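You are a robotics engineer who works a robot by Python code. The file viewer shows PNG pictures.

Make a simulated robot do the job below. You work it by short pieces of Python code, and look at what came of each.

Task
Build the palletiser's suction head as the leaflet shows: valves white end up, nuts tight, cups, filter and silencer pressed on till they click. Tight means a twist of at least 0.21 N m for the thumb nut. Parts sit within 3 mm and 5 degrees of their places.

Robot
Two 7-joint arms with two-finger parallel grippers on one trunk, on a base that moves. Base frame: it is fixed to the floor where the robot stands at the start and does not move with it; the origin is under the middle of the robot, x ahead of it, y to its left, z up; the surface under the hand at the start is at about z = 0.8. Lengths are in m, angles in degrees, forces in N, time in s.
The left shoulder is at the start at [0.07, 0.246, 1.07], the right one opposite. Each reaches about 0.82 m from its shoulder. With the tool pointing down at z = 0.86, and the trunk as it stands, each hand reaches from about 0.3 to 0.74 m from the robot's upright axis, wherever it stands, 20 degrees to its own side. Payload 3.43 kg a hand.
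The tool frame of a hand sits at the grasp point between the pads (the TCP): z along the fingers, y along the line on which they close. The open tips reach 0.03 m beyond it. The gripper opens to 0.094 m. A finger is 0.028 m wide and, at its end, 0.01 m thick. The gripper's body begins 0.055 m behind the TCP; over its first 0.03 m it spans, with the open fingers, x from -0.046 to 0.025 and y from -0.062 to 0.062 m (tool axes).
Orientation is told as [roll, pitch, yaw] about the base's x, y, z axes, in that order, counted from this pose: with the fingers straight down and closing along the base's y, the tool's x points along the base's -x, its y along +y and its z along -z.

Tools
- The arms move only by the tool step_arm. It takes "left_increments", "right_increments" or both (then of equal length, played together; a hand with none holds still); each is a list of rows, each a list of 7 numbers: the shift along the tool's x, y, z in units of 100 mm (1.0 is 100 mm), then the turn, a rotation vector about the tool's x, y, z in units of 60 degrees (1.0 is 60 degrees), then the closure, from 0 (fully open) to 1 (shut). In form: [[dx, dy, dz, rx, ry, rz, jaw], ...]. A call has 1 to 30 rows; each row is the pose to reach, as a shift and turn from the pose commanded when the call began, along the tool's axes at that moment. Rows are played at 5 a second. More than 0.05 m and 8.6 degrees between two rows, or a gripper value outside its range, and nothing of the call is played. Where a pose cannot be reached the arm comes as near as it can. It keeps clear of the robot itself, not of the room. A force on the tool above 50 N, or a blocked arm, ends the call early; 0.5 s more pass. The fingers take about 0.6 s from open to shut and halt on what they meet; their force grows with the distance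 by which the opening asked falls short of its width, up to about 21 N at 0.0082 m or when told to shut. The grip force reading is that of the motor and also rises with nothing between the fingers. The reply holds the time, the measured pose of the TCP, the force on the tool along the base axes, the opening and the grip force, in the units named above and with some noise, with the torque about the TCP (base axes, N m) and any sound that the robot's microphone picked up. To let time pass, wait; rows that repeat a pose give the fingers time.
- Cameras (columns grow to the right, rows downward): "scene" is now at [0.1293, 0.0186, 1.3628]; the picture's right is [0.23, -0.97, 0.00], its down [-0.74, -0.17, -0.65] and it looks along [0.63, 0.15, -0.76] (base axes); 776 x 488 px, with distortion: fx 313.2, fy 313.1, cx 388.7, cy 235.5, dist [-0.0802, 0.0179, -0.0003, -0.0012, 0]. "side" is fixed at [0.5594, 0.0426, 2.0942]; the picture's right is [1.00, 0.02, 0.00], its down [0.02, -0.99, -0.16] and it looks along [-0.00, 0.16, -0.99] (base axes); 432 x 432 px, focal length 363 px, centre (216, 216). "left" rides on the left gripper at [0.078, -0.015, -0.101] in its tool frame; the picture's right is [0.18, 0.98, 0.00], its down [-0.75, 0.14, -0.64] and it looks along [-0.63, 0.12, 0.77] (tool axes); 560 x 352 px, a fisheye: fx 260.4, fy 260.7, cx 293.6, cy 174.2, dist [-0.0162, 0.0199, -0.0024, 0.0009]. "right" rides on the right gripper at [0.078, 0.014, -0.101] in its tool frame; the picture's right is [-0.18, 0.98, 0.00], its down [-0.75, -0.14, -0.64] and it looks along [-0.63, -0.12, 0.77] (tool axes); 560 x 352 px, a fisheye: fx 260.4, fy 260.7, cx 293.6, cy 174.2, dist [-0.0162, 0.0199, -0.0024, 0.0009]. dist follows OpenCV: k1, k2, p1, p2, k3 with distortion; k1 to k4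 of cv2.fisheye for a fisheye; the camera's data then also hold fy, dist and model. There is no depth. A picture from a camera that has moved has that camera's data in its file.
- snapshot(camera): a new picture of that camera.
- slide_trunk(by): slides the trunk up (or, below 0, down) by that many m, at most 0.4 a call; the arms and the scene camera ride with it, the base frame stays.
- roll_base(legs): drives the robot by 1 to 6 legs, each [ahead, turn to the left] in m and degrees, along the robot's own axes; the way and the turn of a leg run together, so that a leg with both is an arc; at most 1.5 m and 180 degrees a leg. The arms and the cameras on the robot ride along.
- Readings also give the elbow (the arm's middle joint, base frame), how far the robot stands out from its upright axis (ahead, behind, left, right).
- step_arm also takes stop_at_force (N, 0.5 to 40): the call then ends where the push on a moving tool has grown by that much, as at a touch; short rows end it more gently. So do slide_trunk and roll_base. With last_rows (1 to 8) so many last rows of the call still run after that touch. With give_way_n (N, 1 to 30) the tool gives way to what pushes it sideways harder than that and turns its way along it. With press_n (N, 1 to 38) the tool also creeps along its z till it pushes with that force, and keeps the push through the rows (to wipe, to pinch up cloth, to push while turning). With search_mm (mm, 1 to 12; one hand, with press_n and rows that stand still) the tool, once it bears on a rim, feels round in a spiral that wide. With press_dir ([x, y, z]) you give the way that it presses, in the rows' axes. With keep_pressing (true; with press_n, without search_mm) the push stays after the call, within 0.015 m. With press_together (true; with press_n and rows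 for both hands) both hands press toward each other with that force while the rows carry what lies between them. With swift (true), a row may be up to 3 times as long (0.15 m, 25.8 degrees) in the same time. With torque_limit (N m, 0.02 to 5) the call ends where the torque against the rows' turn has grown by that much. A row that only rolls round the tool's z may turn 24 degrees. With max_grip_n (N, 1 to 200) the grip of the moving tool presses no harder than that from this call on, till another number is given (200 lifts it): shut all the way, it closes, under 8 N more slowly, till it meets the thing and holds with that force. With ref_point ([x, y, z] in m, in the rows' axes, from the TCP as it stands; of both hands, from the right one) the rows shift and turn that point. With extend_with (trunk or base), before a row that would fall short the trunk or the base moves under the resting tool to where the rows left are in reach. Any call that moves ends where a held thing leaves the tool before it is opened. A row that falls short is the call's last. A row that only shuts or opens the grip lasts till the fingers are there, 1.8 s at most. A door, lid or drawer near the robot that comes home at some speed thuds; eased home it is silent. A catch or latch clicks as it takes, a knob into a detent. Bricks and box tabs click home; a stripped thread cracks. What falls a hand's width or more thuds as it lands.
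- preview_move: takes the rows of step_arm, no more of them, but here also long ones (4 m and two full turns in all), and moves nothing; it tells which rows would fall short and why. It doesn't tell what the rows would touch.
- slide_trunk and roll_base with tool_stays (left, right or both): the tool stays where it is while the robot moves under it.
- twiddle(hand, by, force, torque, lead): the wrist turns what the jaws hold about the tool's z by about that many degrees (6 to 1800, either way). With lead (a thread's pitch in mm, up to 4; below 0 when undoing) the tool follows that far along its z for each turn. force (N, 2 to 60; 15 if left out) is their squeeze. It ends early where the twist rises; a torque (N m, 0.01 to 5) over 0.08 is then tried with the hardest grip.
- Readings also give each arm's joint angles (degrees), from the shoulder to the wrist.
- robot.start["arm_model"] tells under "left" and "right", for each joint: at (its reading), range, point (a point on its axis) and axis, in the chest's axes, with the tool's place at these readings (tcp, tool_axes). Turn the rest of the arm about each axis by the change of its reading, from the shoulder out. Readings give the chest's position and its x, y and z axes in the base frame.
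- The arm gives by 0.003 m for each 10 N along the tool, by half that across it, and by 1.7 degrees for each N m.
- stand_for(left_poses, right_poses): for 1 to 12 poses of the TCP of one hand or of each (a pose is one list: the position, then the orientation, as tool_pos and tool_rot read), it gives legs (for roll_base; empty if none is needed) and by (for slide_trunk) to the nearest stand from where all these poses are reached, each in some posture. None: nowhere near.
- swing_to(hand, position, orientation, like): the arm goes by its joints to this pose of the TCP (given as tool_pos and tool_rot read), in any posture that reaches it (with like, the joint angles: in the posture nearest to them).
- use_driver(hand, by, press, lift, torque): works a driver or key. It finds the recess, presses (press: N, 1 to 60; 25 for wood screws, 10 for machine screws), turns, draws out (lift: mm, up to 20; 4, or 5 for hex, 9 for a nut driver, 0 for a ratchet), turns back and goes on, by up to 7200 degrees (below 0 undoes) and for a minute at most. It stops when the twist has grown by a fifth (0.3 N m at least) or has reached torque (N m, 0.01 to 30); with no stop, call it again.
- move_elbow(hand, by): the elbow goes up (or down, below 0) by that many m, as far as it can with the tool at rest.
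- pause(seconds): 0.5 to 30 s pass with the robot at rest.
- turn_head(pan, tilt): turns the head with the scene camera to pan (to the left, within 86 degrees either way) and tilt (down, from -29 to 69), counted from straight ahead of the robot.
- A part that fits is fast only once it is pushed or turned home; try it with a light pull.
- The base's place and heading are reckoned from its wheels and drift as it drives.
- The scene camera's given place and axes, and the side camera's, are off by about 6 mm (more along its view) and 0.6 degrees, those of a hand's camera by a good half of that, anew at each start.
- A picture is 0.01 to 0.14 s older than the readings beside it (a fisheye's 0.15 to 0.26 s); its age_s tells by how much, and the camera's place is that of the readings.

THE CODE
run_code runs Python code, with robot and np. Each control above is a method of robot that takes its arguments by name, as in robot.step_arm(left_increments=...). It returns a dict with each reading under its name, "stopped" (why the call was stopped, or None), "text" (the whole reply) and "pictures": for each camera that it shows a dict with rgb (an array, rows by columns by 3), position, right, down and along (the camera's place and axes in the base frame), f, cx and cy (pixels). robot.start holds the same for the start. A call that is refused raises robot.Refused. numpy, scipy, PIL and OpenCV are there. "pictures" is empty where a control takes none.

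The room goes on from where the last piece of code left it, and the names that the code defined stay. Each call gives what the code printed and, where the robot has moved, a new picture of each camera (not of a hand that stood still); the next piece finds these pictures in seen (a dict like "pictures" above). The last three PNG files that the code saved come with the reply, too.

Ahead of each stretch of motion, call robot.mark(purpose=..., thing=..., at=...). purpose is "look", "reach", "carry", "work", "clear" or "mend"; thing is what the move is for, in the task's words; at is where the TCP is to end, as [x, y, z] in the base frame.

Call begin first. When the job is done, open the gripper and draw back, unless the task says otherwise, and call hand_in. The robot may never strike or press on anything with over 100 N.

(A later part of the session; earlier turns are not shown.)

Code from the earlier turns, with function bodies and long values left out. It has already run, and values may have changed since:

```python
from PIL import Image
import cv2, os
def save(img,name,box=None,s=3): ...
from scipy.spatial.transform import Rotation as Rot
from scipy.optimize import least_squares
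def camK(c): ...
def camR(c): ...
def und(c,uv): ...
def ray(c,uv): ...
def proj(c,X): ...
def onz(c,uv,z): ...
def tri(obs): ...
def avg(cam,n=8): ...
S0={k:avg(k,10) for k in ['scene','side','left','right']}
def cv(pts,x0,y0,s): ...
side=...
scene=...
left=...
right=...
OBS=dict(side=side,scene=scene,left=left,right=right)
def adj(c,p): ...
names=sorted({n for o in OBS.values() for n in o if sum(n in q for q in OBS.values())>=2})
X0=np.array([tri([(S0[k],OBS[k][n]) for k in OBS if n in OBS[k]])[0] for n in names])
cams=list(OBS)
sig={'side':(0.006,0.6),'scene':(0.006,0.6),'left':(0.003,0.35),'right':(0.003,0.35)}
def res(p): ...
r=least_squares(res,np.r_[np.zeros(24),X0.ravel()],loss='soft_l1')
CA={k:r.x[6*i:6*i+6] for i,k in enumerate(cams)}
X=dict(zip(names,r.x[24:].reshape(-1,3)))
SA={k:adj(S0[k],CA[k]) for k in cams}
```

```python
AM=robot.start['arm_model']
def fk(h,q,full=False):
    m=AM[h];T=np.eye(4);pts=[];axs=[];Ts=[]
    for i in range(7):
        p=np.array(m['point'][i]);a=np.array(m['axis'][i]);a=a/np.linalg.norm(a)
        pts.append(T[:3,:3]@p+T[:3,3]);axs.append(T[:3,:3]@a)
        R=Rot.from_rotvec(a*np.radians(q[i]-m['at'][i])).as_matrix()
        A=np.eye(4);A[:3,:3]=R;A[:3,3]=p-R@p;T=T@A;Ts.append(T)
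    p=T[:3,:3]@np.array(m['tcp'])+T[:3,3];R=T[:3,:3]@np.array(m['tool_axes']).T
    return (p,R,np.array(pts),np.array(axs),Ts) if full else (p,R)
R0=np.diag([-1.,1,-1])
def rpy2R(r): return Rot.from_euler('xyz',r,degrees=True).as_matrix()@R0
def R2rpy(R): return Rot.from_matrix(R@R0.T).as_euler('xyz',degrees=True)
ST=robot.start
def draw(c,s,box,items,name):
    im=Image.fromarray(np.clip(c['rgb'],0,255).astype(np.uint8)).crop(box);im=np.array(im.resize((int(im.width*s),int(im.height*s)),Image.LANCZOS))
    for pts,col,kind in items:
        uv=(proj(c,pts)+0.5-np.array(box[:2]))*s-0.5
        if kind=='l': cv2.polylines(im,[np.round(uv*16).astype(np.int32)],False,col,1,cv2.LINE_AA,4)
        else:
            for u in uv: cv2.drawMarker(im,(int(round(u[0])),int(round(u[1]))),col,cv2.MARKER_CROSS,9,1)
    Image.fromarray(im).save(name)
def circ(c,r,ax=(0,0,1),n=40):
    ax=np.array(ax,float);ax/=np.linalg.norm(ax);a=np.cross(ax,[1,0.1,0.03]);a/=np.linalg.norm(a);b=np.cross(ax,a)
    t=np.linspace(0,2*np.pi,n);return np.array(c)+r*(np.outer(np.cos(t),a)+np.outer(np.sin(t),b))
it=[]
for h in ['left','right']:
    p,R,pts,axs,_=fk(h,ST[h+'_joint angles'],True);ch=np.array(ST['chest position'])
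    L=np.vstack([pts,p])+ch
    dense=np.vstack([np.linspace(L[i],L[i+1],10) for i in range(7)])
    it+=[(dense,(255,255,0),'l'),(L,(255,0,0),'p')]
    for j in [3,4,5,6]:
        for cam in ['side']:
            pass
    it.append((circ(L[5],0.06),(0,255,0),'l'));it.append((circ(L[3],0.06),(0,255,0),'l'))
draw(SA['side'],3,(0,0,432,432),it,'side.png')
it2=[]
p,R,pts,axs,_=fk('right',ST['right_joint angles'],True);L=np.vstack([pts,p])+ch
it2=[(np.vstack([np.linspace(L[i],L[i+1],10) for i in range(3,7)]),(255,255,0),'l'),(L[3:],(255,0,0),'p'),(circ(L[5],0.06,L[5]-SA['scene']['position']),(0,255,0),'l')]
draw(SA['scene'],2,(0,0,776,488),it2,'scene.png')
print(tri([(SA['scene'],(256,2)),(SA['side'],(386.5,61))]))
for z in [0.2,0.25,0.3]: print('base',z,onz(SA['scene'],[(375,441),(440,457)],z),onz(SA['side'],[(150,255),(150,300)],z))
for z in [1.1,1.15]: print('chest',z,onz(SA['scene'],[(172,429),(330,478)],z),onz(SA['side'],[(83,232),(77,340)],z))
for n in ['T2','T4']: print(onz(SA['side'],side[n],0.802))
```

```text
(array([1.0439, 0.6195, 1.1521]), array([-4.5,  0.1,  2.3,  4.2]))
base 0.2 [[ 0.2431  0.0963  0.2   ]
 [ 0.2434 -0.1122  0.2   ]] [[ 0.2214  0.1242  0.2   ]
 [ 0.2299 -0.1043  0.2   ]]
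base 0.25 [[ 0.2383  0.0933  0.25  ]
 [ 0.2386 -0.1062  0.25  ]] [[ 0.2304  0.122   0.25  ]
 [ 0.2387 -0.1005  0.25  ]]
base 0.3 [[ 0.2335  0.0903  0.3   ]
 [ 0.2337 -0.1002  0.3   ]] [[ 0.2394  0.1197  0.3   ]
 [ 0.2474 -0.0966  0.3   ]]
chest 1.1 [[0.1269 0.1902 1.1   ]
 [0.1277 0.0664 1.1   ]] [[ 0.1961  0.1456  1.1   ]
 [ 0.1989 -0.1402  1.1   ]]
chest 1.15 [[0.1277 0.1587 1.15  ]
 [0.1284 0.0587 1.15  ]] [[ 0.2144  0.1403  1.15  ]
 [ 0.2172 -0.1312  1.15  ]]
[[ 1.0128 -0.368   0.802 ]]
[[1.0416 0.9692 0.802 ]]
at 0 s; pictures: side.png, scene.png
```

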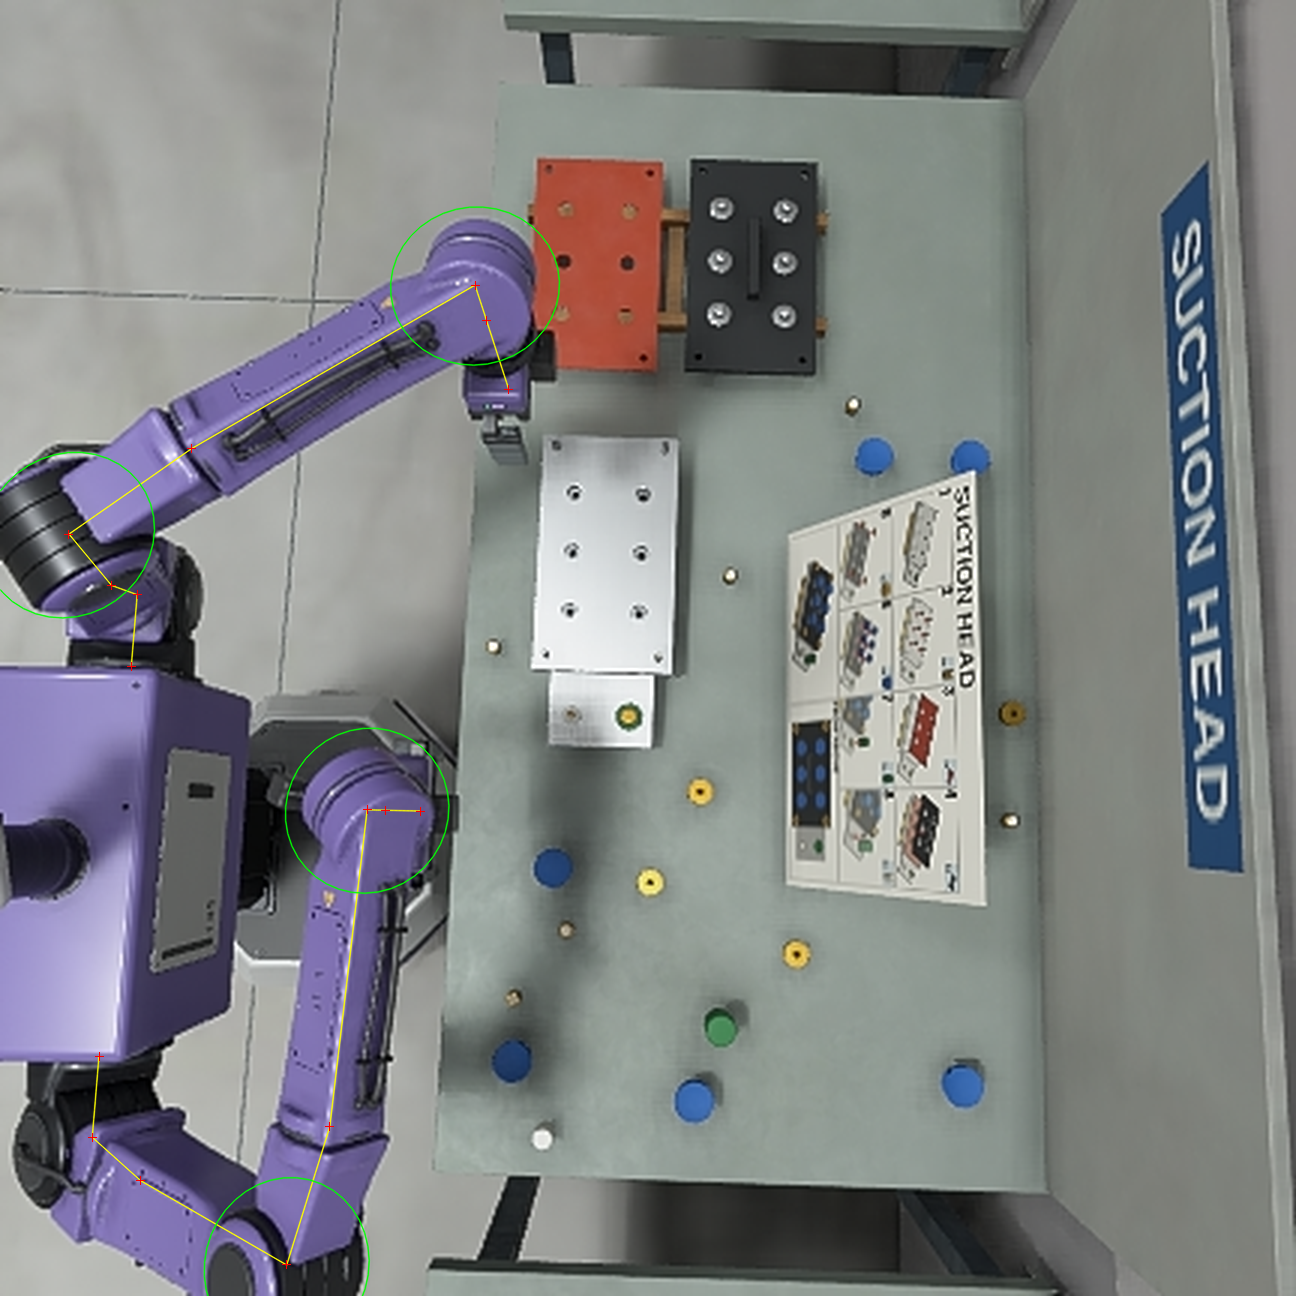

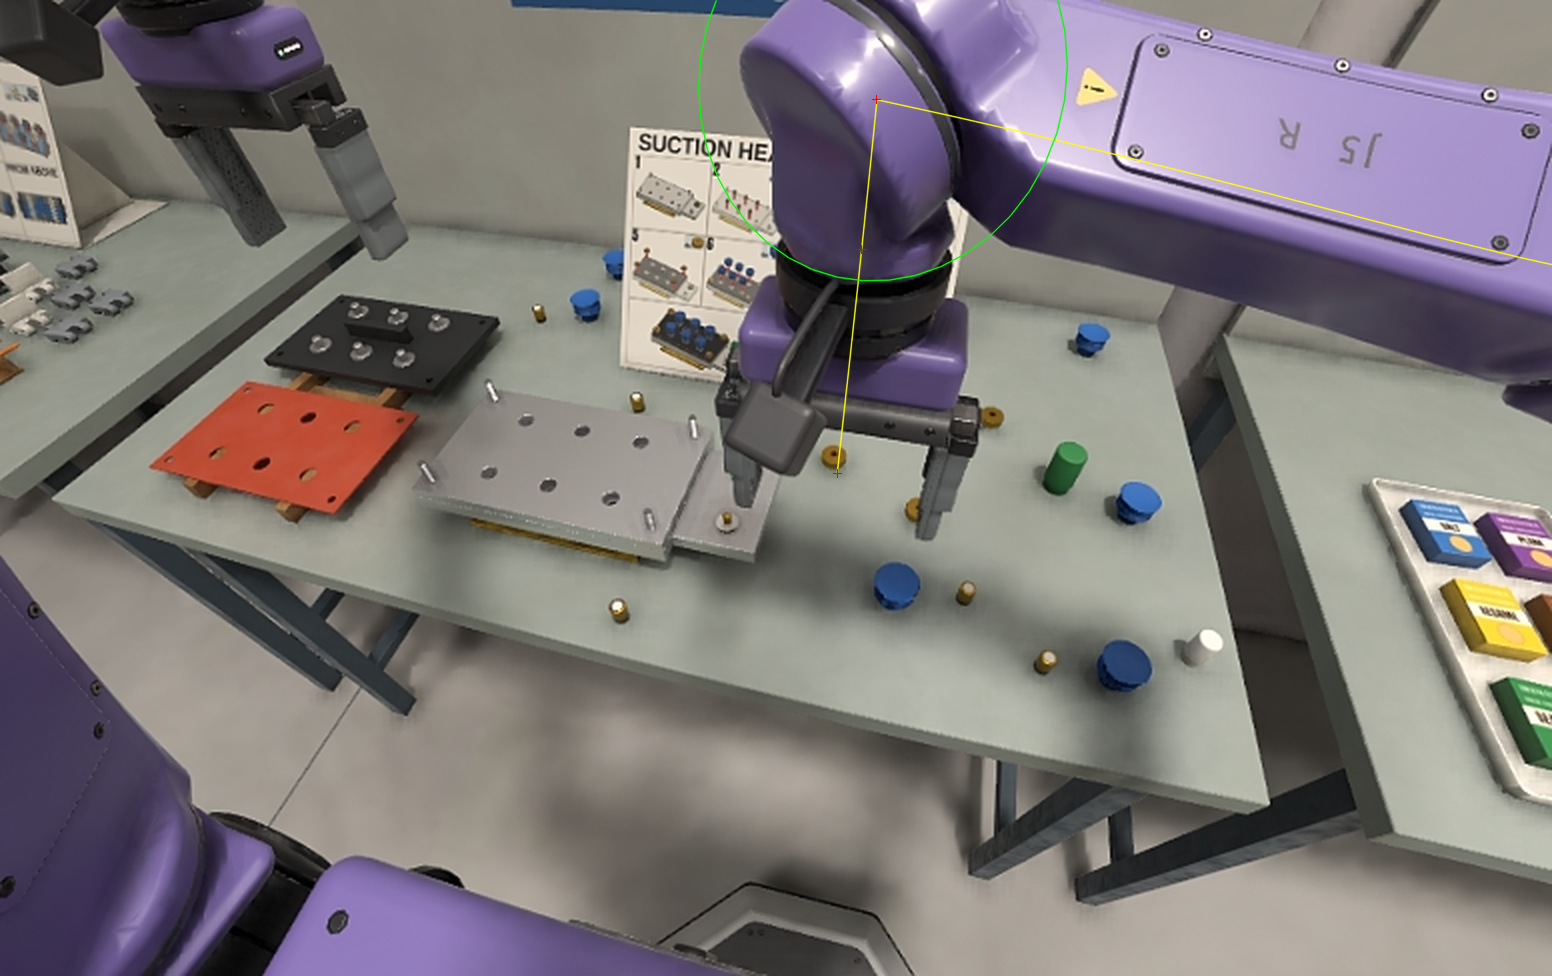

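```python
save(S0['scene']['rgb'],'a.png',(0,20,130,150),8)
save(S0['left']['rgb'][::-1,::-1],'b.png',(0,40,100,150),9)
save(S0['right']['rgb'][::-1,::-1],'c.png',(480,60,560,140),10)
```

```text
at 0 s; pictures: a.png, b.png, c.png
```

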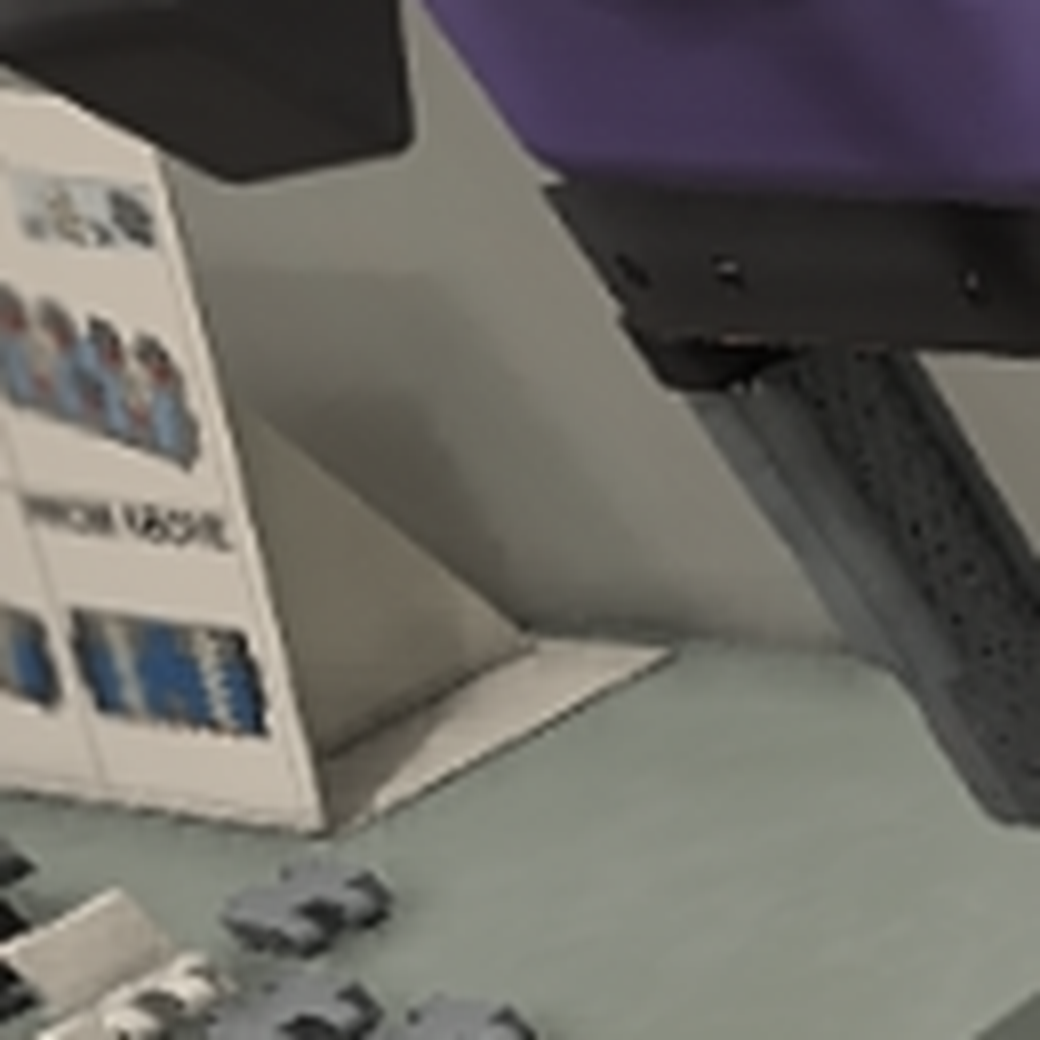

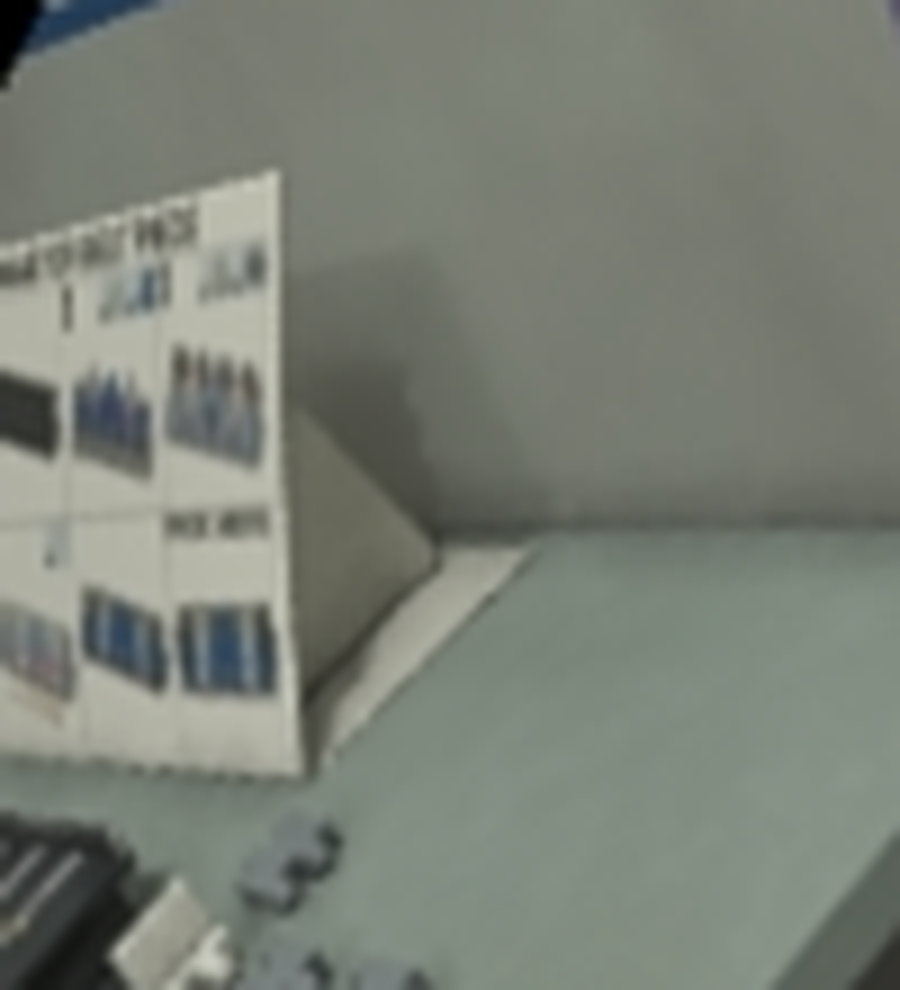

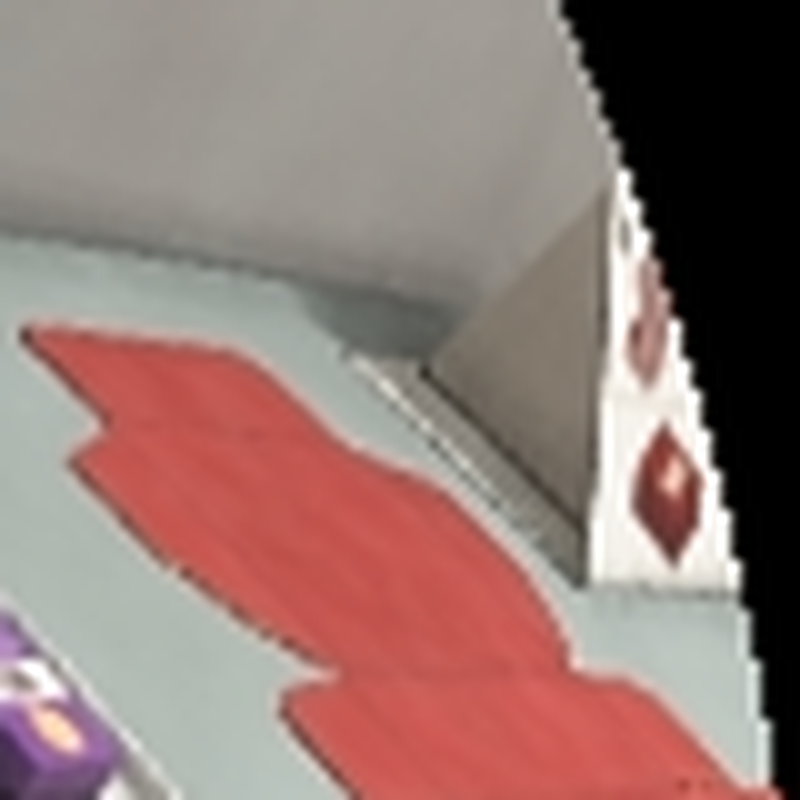

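```python
def pose(h,st=None):
    st=st or ST
    return np.array(st[h+'_tool_pos'],float),rpy2R(st[h+'_tool_rot'])
def totool(c,p,R):
    c=dict(c);c['position']=R.T@(np.asarray(c['position'])-p)
    for k in ['right','down','along']: c[k]=R.T@np.asarray(c[k])
    return c
for h in ['left','right']:
    p,R=pose(h);ct=totool(S0[h],p,R);print(h,ct['position'],ct['right'],ct['down'],ct['along'])
    it=[]
    for s in [-1,1]:
        y=s*0.047
        it.append((np.array([[.014,y,-.03],[.014,y,0],[.014,y,.03],[-.014,y,.03],[-.014,y,0],[-.014,y,-.03]]),(255,255,0),'l'))
        it.append((np.array([[.014,y,.03],[.014,y+s*.01,.03],[.014,y+s*.01,0]]),(255,0,0),'l'))
    draw(ct,4,(120,80,500,260),it,h+'.png')
p,R=pose('left');ct=totool(SA['scene'],p,R)
it=[]
for s in [-1,1]:
    y=s*0.047
    it.append((np.array([[.014,y,-.055],[.014,y,.03],[-.014,y,.03],[-.014,y,-.055]]),(255,255,0),'l'))
    for z in [0.03,0,-0.03]:
        it.append((np.array([[.014,y,z],[.014,y+s*.01,z],[-.014,y+s*.01,z],[-.014,y,z]]),(255,0,0),'l'))
draw(ct,9,(60,0,220,140),it,'a.png')
```

```text
left [ 0.077  -0.0147 -0.1019] [ 0.1829  0.9831 -0.0001] [-0.7532  0.1401 -0.6428] [-0.6319  0.1176  0.766 ]
right [ 0.0788  0.0134 -0.1001] [-0.1867  0.9824 -0.0002] [-0.7502 -0.1427 -0.6456] [-0.6343 -0.1205  0.7637]
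at 0 s; pictures: left.png, right.png, a.png
```

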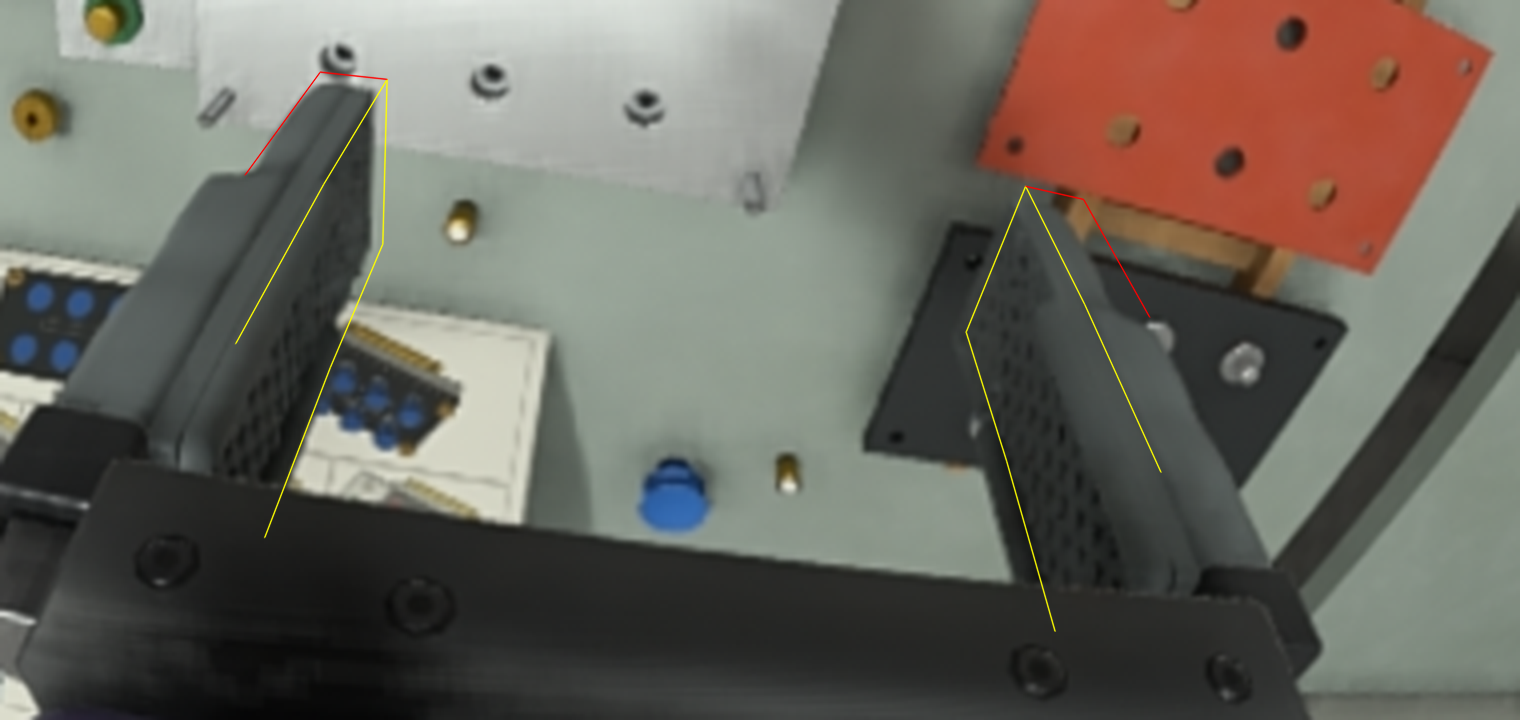

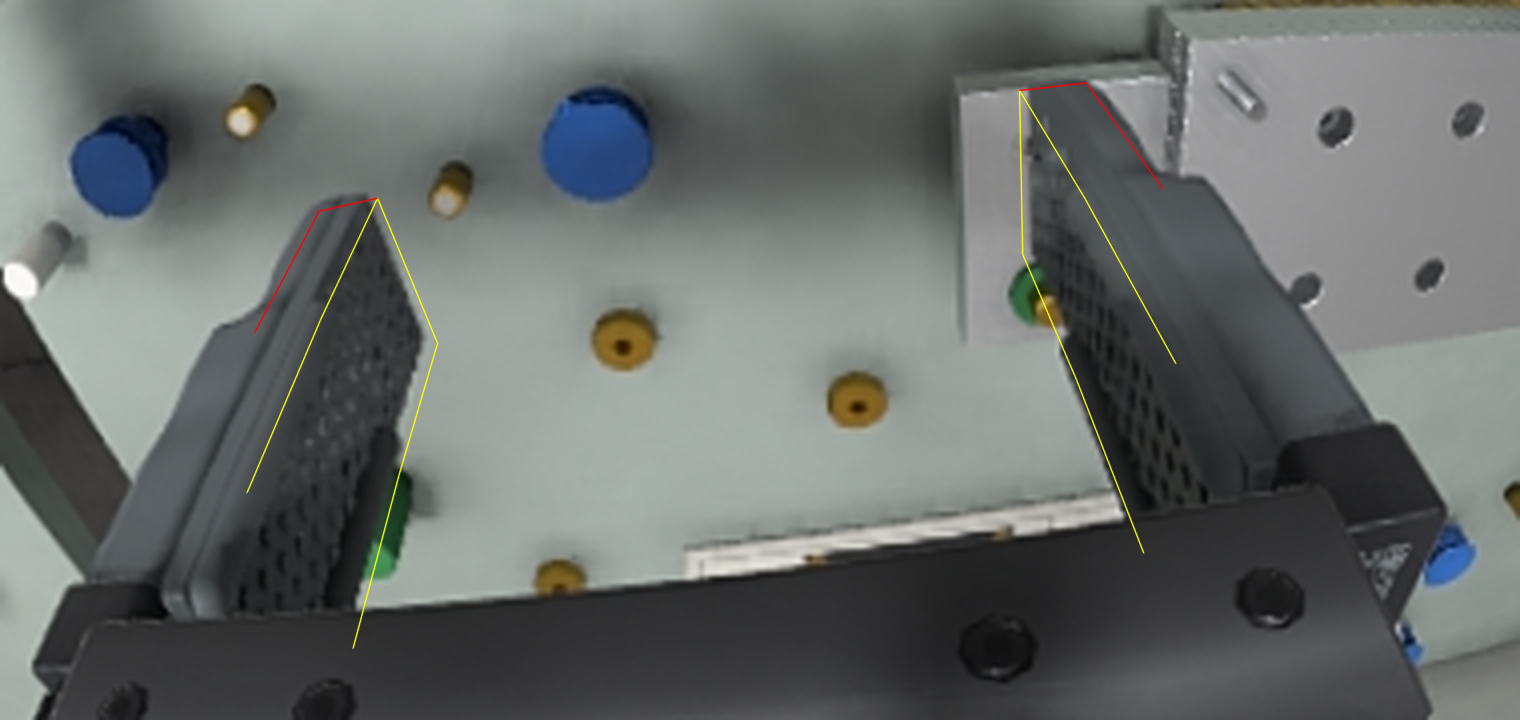

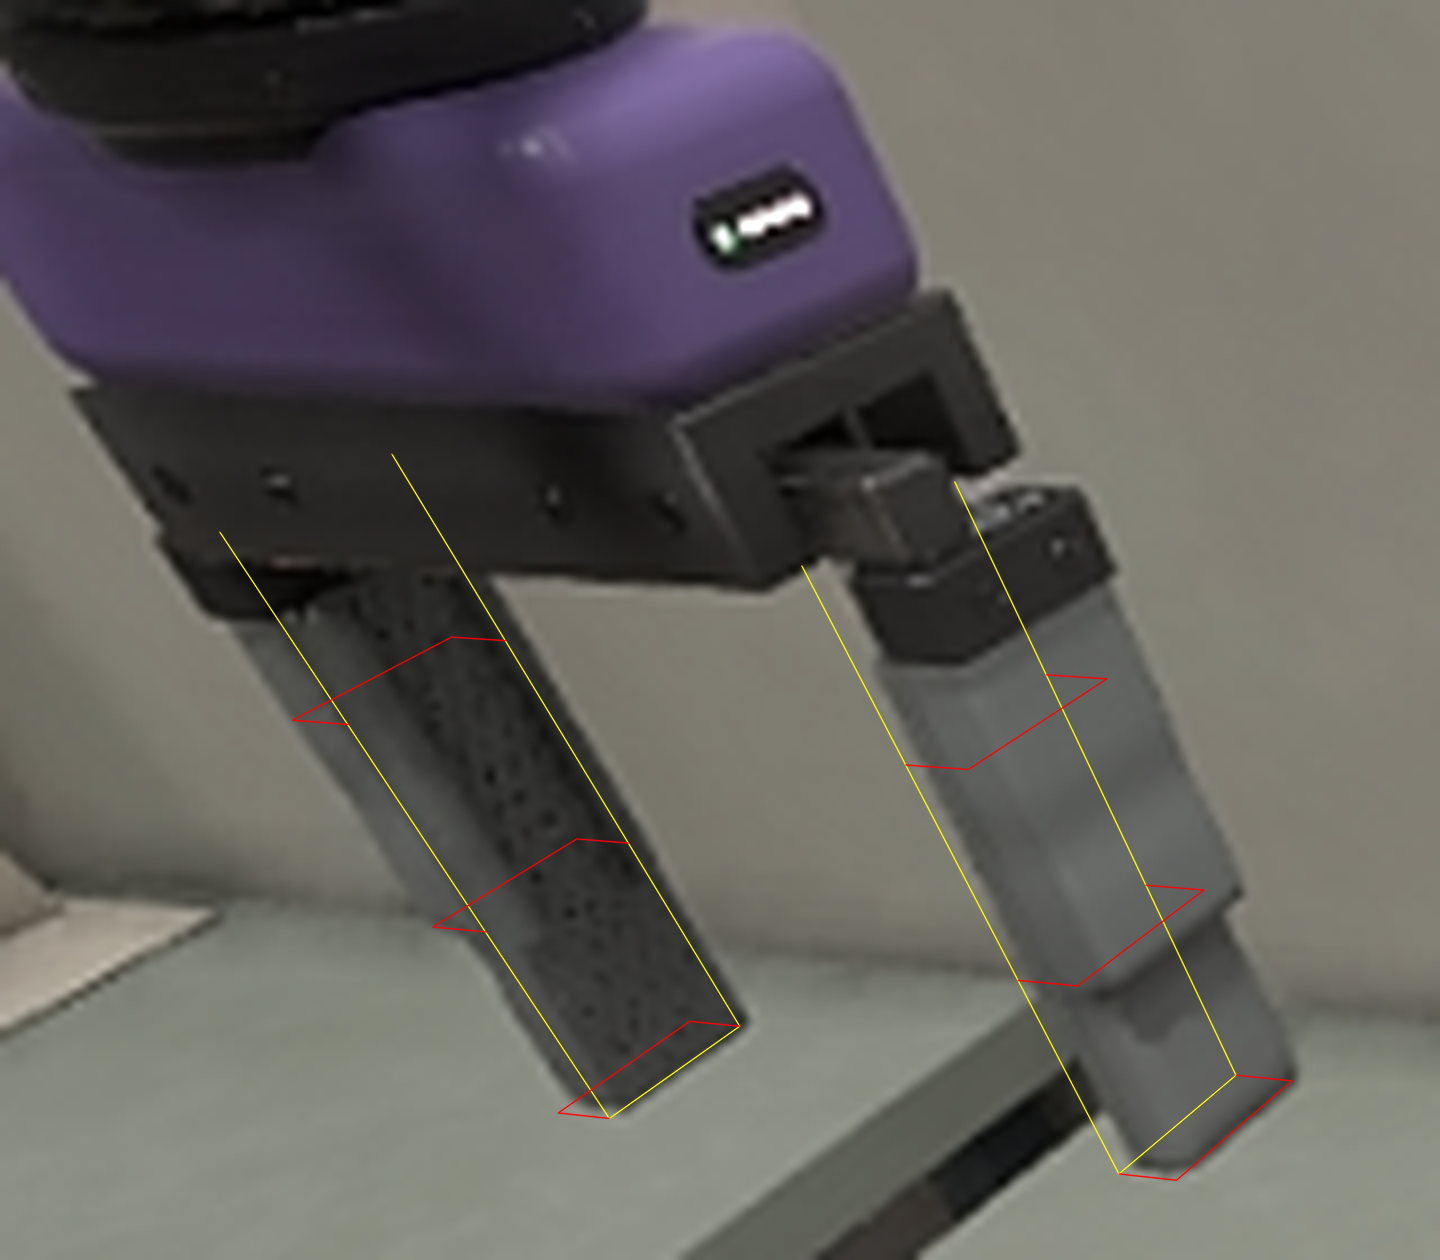

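```python
from scipy.spatial.transform import Slerp
from scipy.ndimage import gaussian_filter1d
CMD={h:pose(h) for h in ['left','right']}
CMD['left']=(np.array([0.4363,0.4127,1.1798]),R0.copy());CMD['right']=(np.array([0.3551,0.0437,1.096]),R0.copy())
JAW={'left':0.,'right':0.}
def Rz(a): return Rot.from_euler('z',a,degrees=True).as_matrix()
def Ry(a): return Rot.from_euler('y',a,degrees=True).as_matrix()
def Rx(a): return Rot.from_euler('x',a,degrees=True).as_matrix()
def down(yaw=0): return Rz(yaw)@R0
def jw(op): return float(np.clip(1-op/0.094,0,1))
def mkrow(base,p,R,j):
    p0,Rb=base
    return list(map(float,np.r_[Rb.T@(np.asarray(p)-p0)*10,np.degrees(Rot.from_matrix(Rb.T@R).as_rotvec())/60,j]))
def path(h,wps,v=0.038,w=7.0,sm=0.012,n=None,start=None):
    # wps: (pos, R or None, jaw or None); smooth path with soft start and stop
    p0,Rr=start or CMD[h];ps=[np.array(p0)];Rs=[Rr];js=[JAW[h]]
    for wp in wps:
        ps.append(np.array(wp[0],float));Rs.append(Rs[-1] if len(wp)<2 or wp[1] is None else wp[1]);js.append(js[-1] if len(wp)<3 or wp[2] is None else wp[2])
    ps=np.array(ps);rr=Rot.from_matrix(np.array(Rs))
    d=np.maximum(np.maximum(np.linalg.norm(np.diff(ps,axis=0),axis=1)/v,np.degrees((rr[:-1].inv()*rr[1:]).magnitude())/w),1e-3)
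    s=np.r_[0,np.cumsum(d)];L=s[-1]
    N=2001;u=np.linspace(0,L,N)
    Pp=np.stack([np.interp(u,s,ps[:,i]) for i in range(3)],1)
    if len(wps)>1 and sm>0:
        sg=min(sm/v/L*N,N/8);k=min(int(4*sg)+1,N-1)
        ext=np.vstack([2*Pp[0]-Pp[k:0:-1],Pp,2*Pp[-1]-Pp[-2:-k-2:-1]]);Pp=gaussian_filter1d(ext,sg,axis=0)[k:k+N]
    if n is None: n=int(np.ceil(L+ (1.5 if L>1 else 0.8)))
    t=np.linspace(0,n,n*20+1);a=min(1.5,n/2)
    vel=np.minimum(1,np.minimum(t/a,(n-t)/a));c=np.r_[0,np.cumsum((vel[1:]+vel[:-1])/2)];c=c/c[-1]*L
    uu=np.clip(c[20::20],0,L);sl=Slerp(s,rr)
    return [(np.array([np.interp(x,u,Pp[:,i]) for i in range(3)]),sl(x).as_matrix(),float(np.interp(x,s,js))) for x in uu]
LOG=[]
def brief(r,hs):
    for h in hs:
        print(h,'pos',np.round(r[h+'_tool_pos'],4),'rot',r[h+'_tool_rot'],'F',r[h+'_ft_force'],'T',r[h+'_ft_torque'],'open',r[h+'_opening'],r[h+'_gripper_force'],'q',r[h+'_joint angles'])
    extra=[l for l in r['text'].split('\n') if not any(l.startswith(k) for k in ['left_','right_','trunk travel','stands out','chest axes','head pan','robot x','chest pos','clock'])]
    print('  t',r['clock'],'chest',r['chest position'],'stopped:',r['stopped'],'|',' / '.join(extra))
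def play(P,quiet=False,**kw):
    # P: {hand: list of (p,R,jaw)}
    global ST
    n=max(len(x) for x in P.values());P={h:x+[x[-1]]*(n-len(x)) for h,x in P.items()}
    m=int(np.ceil(n/30));k=int(np.ceil(n/m))
    for i in range(0,n,k):
        args={h+'_increments':[mkrow(CMD[h],*q) for q in x[i:i+k]] for h,x in P.items()}
        r=robot.step_arm(**args,**kw);ST=r;LOG.append(r)
        special=r['stopped'] or any(a in kw for a in ['press_n','give_way_n'])
        for h,x in P.items():
            q=x[i:i+k][-1];JAW[h]=q[2]
            CMD[h]=pose(h,r) if special else (q[0],q[1])
        if r['stopped']: break
    if not quiet or r['stopped']: brief(r,P)
    return r
def go(h,wps,v=0.038,w=7.0,sm=0.012,n=None,quiet=False,**kw):
    return play({h:path(h,wps,v,w,sm,n)},quiet,**kw)
def prev(h,poses):
    r=robot.preview_move(**{h+'_increments':[mkrow(CMD[h],p,R,JAW[h]) for p,R in poses]})
    print(r['text'])
prev('left',[([.377,.239,.92],down()),([.377,.239,.84],down()),([.377,.239,.95],down()),([.469,.275,.95],down()),([.469,.275,.90],down()),([.469,.275,.95],down()),([.657,.328,.95],down()),([.657,.328,.84],down()),([.55,.343,.95],down()),([.47,-.087,.95],down()),([.47,-.087,.84],down()),([.4125,-.163,.84],down())])
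print(robot.stand_for(left_poses=[[.808,.544,.84,0,0,0],[.55,.41,.9,0,0,0]],right_poses=[[.47,-.087,.84,0,0,0],[.4125,-.163,.84,0,0,0],[.47,.345,.9,0,0,0],[.55,.273,.9,0,0,0]])['text'])
```

```text
left hand would fall short: row 1, 2, 3, 4, 10 (row 1: the arm would meet the robot's body; short by 0.21 m and 0.0 degrees; the last pose is in reach with the trunk moved by 0.1 m; with extend_with the robot looks for a place from which the rows are in reach)
legs: [[0.0, 59.0], [0.4373, 0.0], [0.0, -74.0]]
by: 0.1
at 0 s; pictures: scene, side
```

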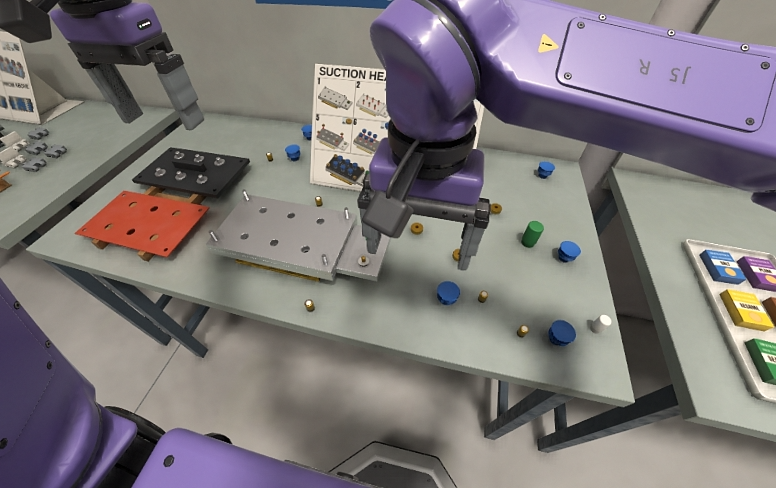

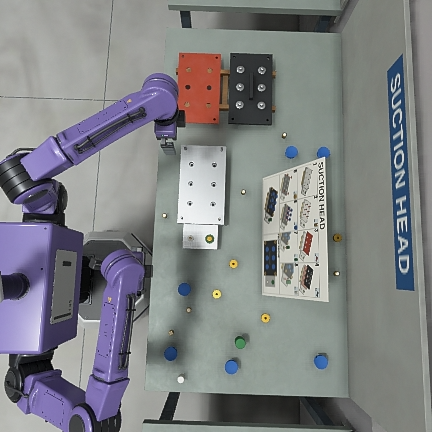

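```python
def ik(h,p,R,q0,wq=0.0,it=60,extra=None):
    lo,hi=np.array(AM[h]['range']).T;q=np.clip(np.array(q0,float),lo,hi)
    for i in range(it):
        pp,RR,pts,axs,_=fk(h,q,True)
        e=np.r_[p-pp,0.2*Rot.from_matrix(R@RR.T).as_rotvec()]
        if np.linalg.norm(e)<1e-5: break
        J=np.vstack([np.cross(axs,pp-pts).T,0.2*axs.T])
        free=np.ones(7,bool)
        for _ in range(3):
            Jf=J*free;dq=np.degrees(Jf.T@np.linalg.solve(Jf@Jf.T+1e-5*np.eye(6),e))
            bad=((q<=lo)&(dq<0))|((q>=hi)&(dq>0))
            if not bad.any():break
            free&=~bad
        dq*=min(1,15/max(np.abs(dq).max(),1e-9));q=np.clip(q+dq,lo,hi)
    return q,np.linalg.norm(e)
rng=np.random.default_rng(0)
def iks(h,p,R,n=40):
    lo,hi=np.array(AM[h]['range']).T;out=[]
    for i in range(n):
        q,e=ik(h,np.array(p),R,rng.uniform(lo,hi))
        if e<1e-4: out.append(q)
    return out
ch=np.array(ST['chest position'])
for q in sorted(iks('left',np.array([.377,.239,.84])-ch,down(),50),key=lambda q:(q[5]>0,q[0])):
    print(np.round(q),fk('left',q,True)[2][3]+ch)
prev('left',[([.436,.41,.92],down())])
prev('left',[([.436,.41,.95],down()),([.377,.239,.92],down()),([.377,.239,.84],down())])
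prev('left',[([.657,.328,.95],down()),([.657,.328,.84],down()),([.657,.328,.95],down()),([.55,.343,.95],down()),([.55,.343,.9],down()),([.55,.343,.95],down()),([.377,.239,.95],down()),([.377,.239,.84],down())])
prev('right',[([.47,-.087,.92],down()),([.47,-.087,.84],down()),([.4125,-.163,.84],down()),([.4125,-.163,.95],down()),([.469,.275,.95],down())])
```

```text
[ -66.  111. -123.  132.  -63.  -92.   88.] [0.192  0.5085 1.1068]
[ -66.  111. -123.  132.  -63.  -92.   88.] [0.192  0.5085 1.1068]
[ -47.  119. -144.  132.  -62.  -79.   83.] [0.1983 0.4927 1.1582]
[  29.   59.  147.  132.  -59. -137.  107.] [0.1699 0.4877 0.9408]
[  45.   67.  130.  132.  -62. -122.  100.] [0.1766 0.5053 0.9892]
[  55.   70.  118.  132.  -63. -115.   97.] [0.1797 0.51   1.0117]
[  70.   72.  103.  132.  -63. -109.   95.] [0.183  0.5129 1.0368]
[  82.   72.   91.  132.  -64. -105.   93.] [0.1852 0.5136 1.0536]
[  94.   72.   78.  132.  -64. -100.   91.] [0.1876 0.513  1.0723]
[127.  65.  44. 132. -63. -84.  85.] [0.1957 0.5007 1.1368]
[154.  25.   9. 132. -41. -40.  54.] [0.2128 0.3643 1.2947]
[154.  22.   8. 132. -37. -38.  50.] [0.2133 0.3503 1.3012]
[155. -23.  -5. 132.  57. -38. -28.] [0.2079 0.1362 1.3012]
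[155. -23.  -5. 132.  57. -38. -28.] [0.2079 0.1368 1.3015]
[156. -18.  -4. 132.  48. -34. -23.] [0.2096 0.159  1.3098]
[156. -16.  -3. 132.  45. -33. -21.] [0.2101 0.1662 1.3121]
[  50.   69.  125.  132.   37.  119. -162.] [0.1782 0.5078 1.0001]
[  57.   70.  117.  132.   41.  115. -159.] [0.1801 0.5105 1.0148]
[  76.   72.   97.  132.   49.  107. -154.] [0.1842 0.5134 1.0454]
[  82.   72.   91.  132.   51.  105. -153.] [0.1854 0.5135 1.0542]
[ 134.   61.   35.  132.   74.   78. -142.] [0.1989 0.4908 1.1625]
[ 155.  -23.   -5.  132. -143.   38.  133.] [0.2079 0.1363 1.3012]
[ 155.  -23.   -5.  132. -143.   38.  133.] [0.2079 0.1363 1.3012]
[ 155.  -23.   -5.  132. -143.   38.  133.] [0.2079 0.1363 1.3012]
[ 155.  -23.   -5.  132. -143.   38.  133.] [0.208  0.137  1.3015]
[ 155.  -23.   -5.  132. -143.   38.  133.] [0.208  0.1374 1.3017]
[ 156.    6.    3.  132.  156.   29. -172.] [0.2141 0.275  1.3213]
[ 156.  -10.   -2.  132. -164.   30.  154.] [0.2117 0.1953 1.3189]
every row is in reach
left hand would fall short: row 2 (row 2: the arm would meet the robot's body; short by 0.011 m and 0.0 degrees; another posture of the arm reaches the last pose; with extend_with the robot looks for a place from which the rows are in reach)
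left hand would fall short: row 7, 8 (row 7: the arm would meet the robot's body; short by 0.033 m and 0.0 degrees; another posture of the arm reaches the last pose; with extend_with the robot looks for a place from which the rows are in reach)
right hand would fall short: row 5 (row 5: the arm would meet the robot's body; short by 0.082 m and 0.0 degrees; no clear posture reaches the last pose from here; it does with the tool turned by [21.0, -21.0, 0.0] degrees about the base axes; with extend_with the robot looks for a place from which the rows are in reach)
at 0 s; pictures: scene, side
```

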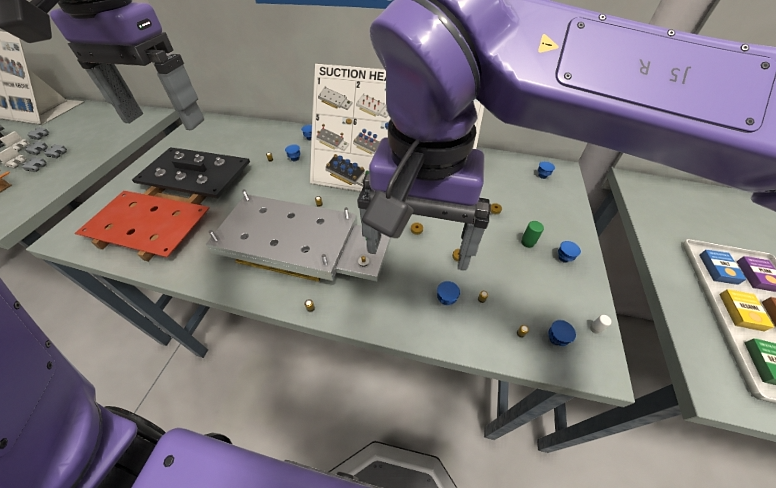

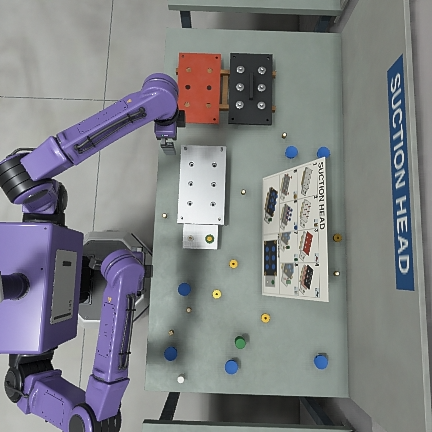

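```python
def sc(x,y): return (x/8-0.5,y/8+20-0.5)
def lf(x,y): return (559-(x/9-0.5),351-(y/9+40-0.5))
for n,a,b in [('foot',(675,650),(535,543)),('gusset rear',(535,642),(437,558)),('bottom',(327,835),(305,777))]:
    print(n,tri([(SA['scene'],sc(*a)),(SA['left'],lf(*b))]),onz(SA['scene'],sc(*a),0.804),onz(SA['left'],lf(*b),0.804))
def ony(c,uv,y):
    d=ray(c,uv);o=np.asarray(c['position']);return o+d*((y-o[1])/d[:,1:2])
yb=onz(SA['left'],lf(305,777),0.804)[0][1];yg=onz(SA['scene'],sc(535,642),0.804)[0][1]
print('top',ony(SA['left'],lf(278,170),yb),'gusset edge',ony(SA['scene'],sc(240,405),yg))
import io,contextlib
for kw in [dict(right_poses=[[.98,.04,.84,0,0,0]]),dict(right_poses=[[.99,.166,.84,0,0,0]]),dict(left_poses=[[.946,.472,.85,0,0,0]],right_poses=[[.911,-.248,.85,0,0,0]]),dict(left_poses=[[1.0,.472,.85,0,0,0]],right_poses=[[1.0,0.0,.85,0,0,0]]),dict(left_poses=[[1.1,.472,.85,0,0,0]],right_poses=[[1.1,0.0,.85,0,0,0]])]:
    r=robot.stand_for(**kw);x=y=th=0
    for a,t in r.get('legs') or []:
        th+=t;x+=a*np.cos(np.radians(th));y+=a*np.sin(np.radians(th))
    print(kw,r.get('legs'),r.get('by'),round(x,3),round(y,3),th)
```

```text
foot (array([1.151 , 1.7247, 0.7264]), array([-0.1,  0.1, -0.1,  0.1])) [[1.0264 1.5166 0.804 ]] [[1.0403 1.5409 0.804 ]]
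gusset rear (array([1.1189, 1.7842, 0.7417]), array([-0.5,  0.2, -0.8,  0.2])) [[1.0212 1.6064 0.804 ]] [[1.0302 1.6317 0.804 ]]
bottom (array([0.8856, 1.6243, 0.7685]), array([-0.1,  0. , -0.3, -0. ])) [[0.8404 1.5278 0.804 ]] [[0.8492 1.5427 0.804 ]]
top [[0.9978 1.5427 1.0649]] gusset edge [[0.9815 1.6064 0.9376]]
{'right_poses': [[0.98, 0.04, 0.84, 0, 0, 0]]} [[0.0, 26.6], [0.3354, 0.0], [0.0, 3.4]] 0.0 0.3 0.15 30.0
{'right_poses': [[0.99, 0.166, 0.84, 0, 0, 0]]} [[0.0, 51.3], [0.4802, 0.0], [0.0, -21.3]] 0.0 0.3 0.375 29.999999999999996
{'left_poses': [[0.946, 0.472, 0.85, 0, 0, 0]], 'right_poses': [[0.911, -0.248, 0.85, 0, 0, 0]]} [[0.0, 21.8], [0.4039, 0.0], [0.0, -21.8]] 0.1 0.375 0.15 0.0
{'left_poses': [[1.0, 0.472, 0.85, 0, 0, 0]], 'right_poses': [[1.0, 0.0, 0.85, 0, 0, 0]]} [[0.0, 31.0], [0.4373, 0.0], [0.0, -31.0]] 0.1 0.375 0.225 0.0
{'left_poses': [[1.1, 0.472, 0.85, 0, 0, 0]], 'right_poses': [[1.1, 0.0, 0.85, 0, 0, 0]]} None None 0 0 0
at 0 s; pictures: scene, side
```

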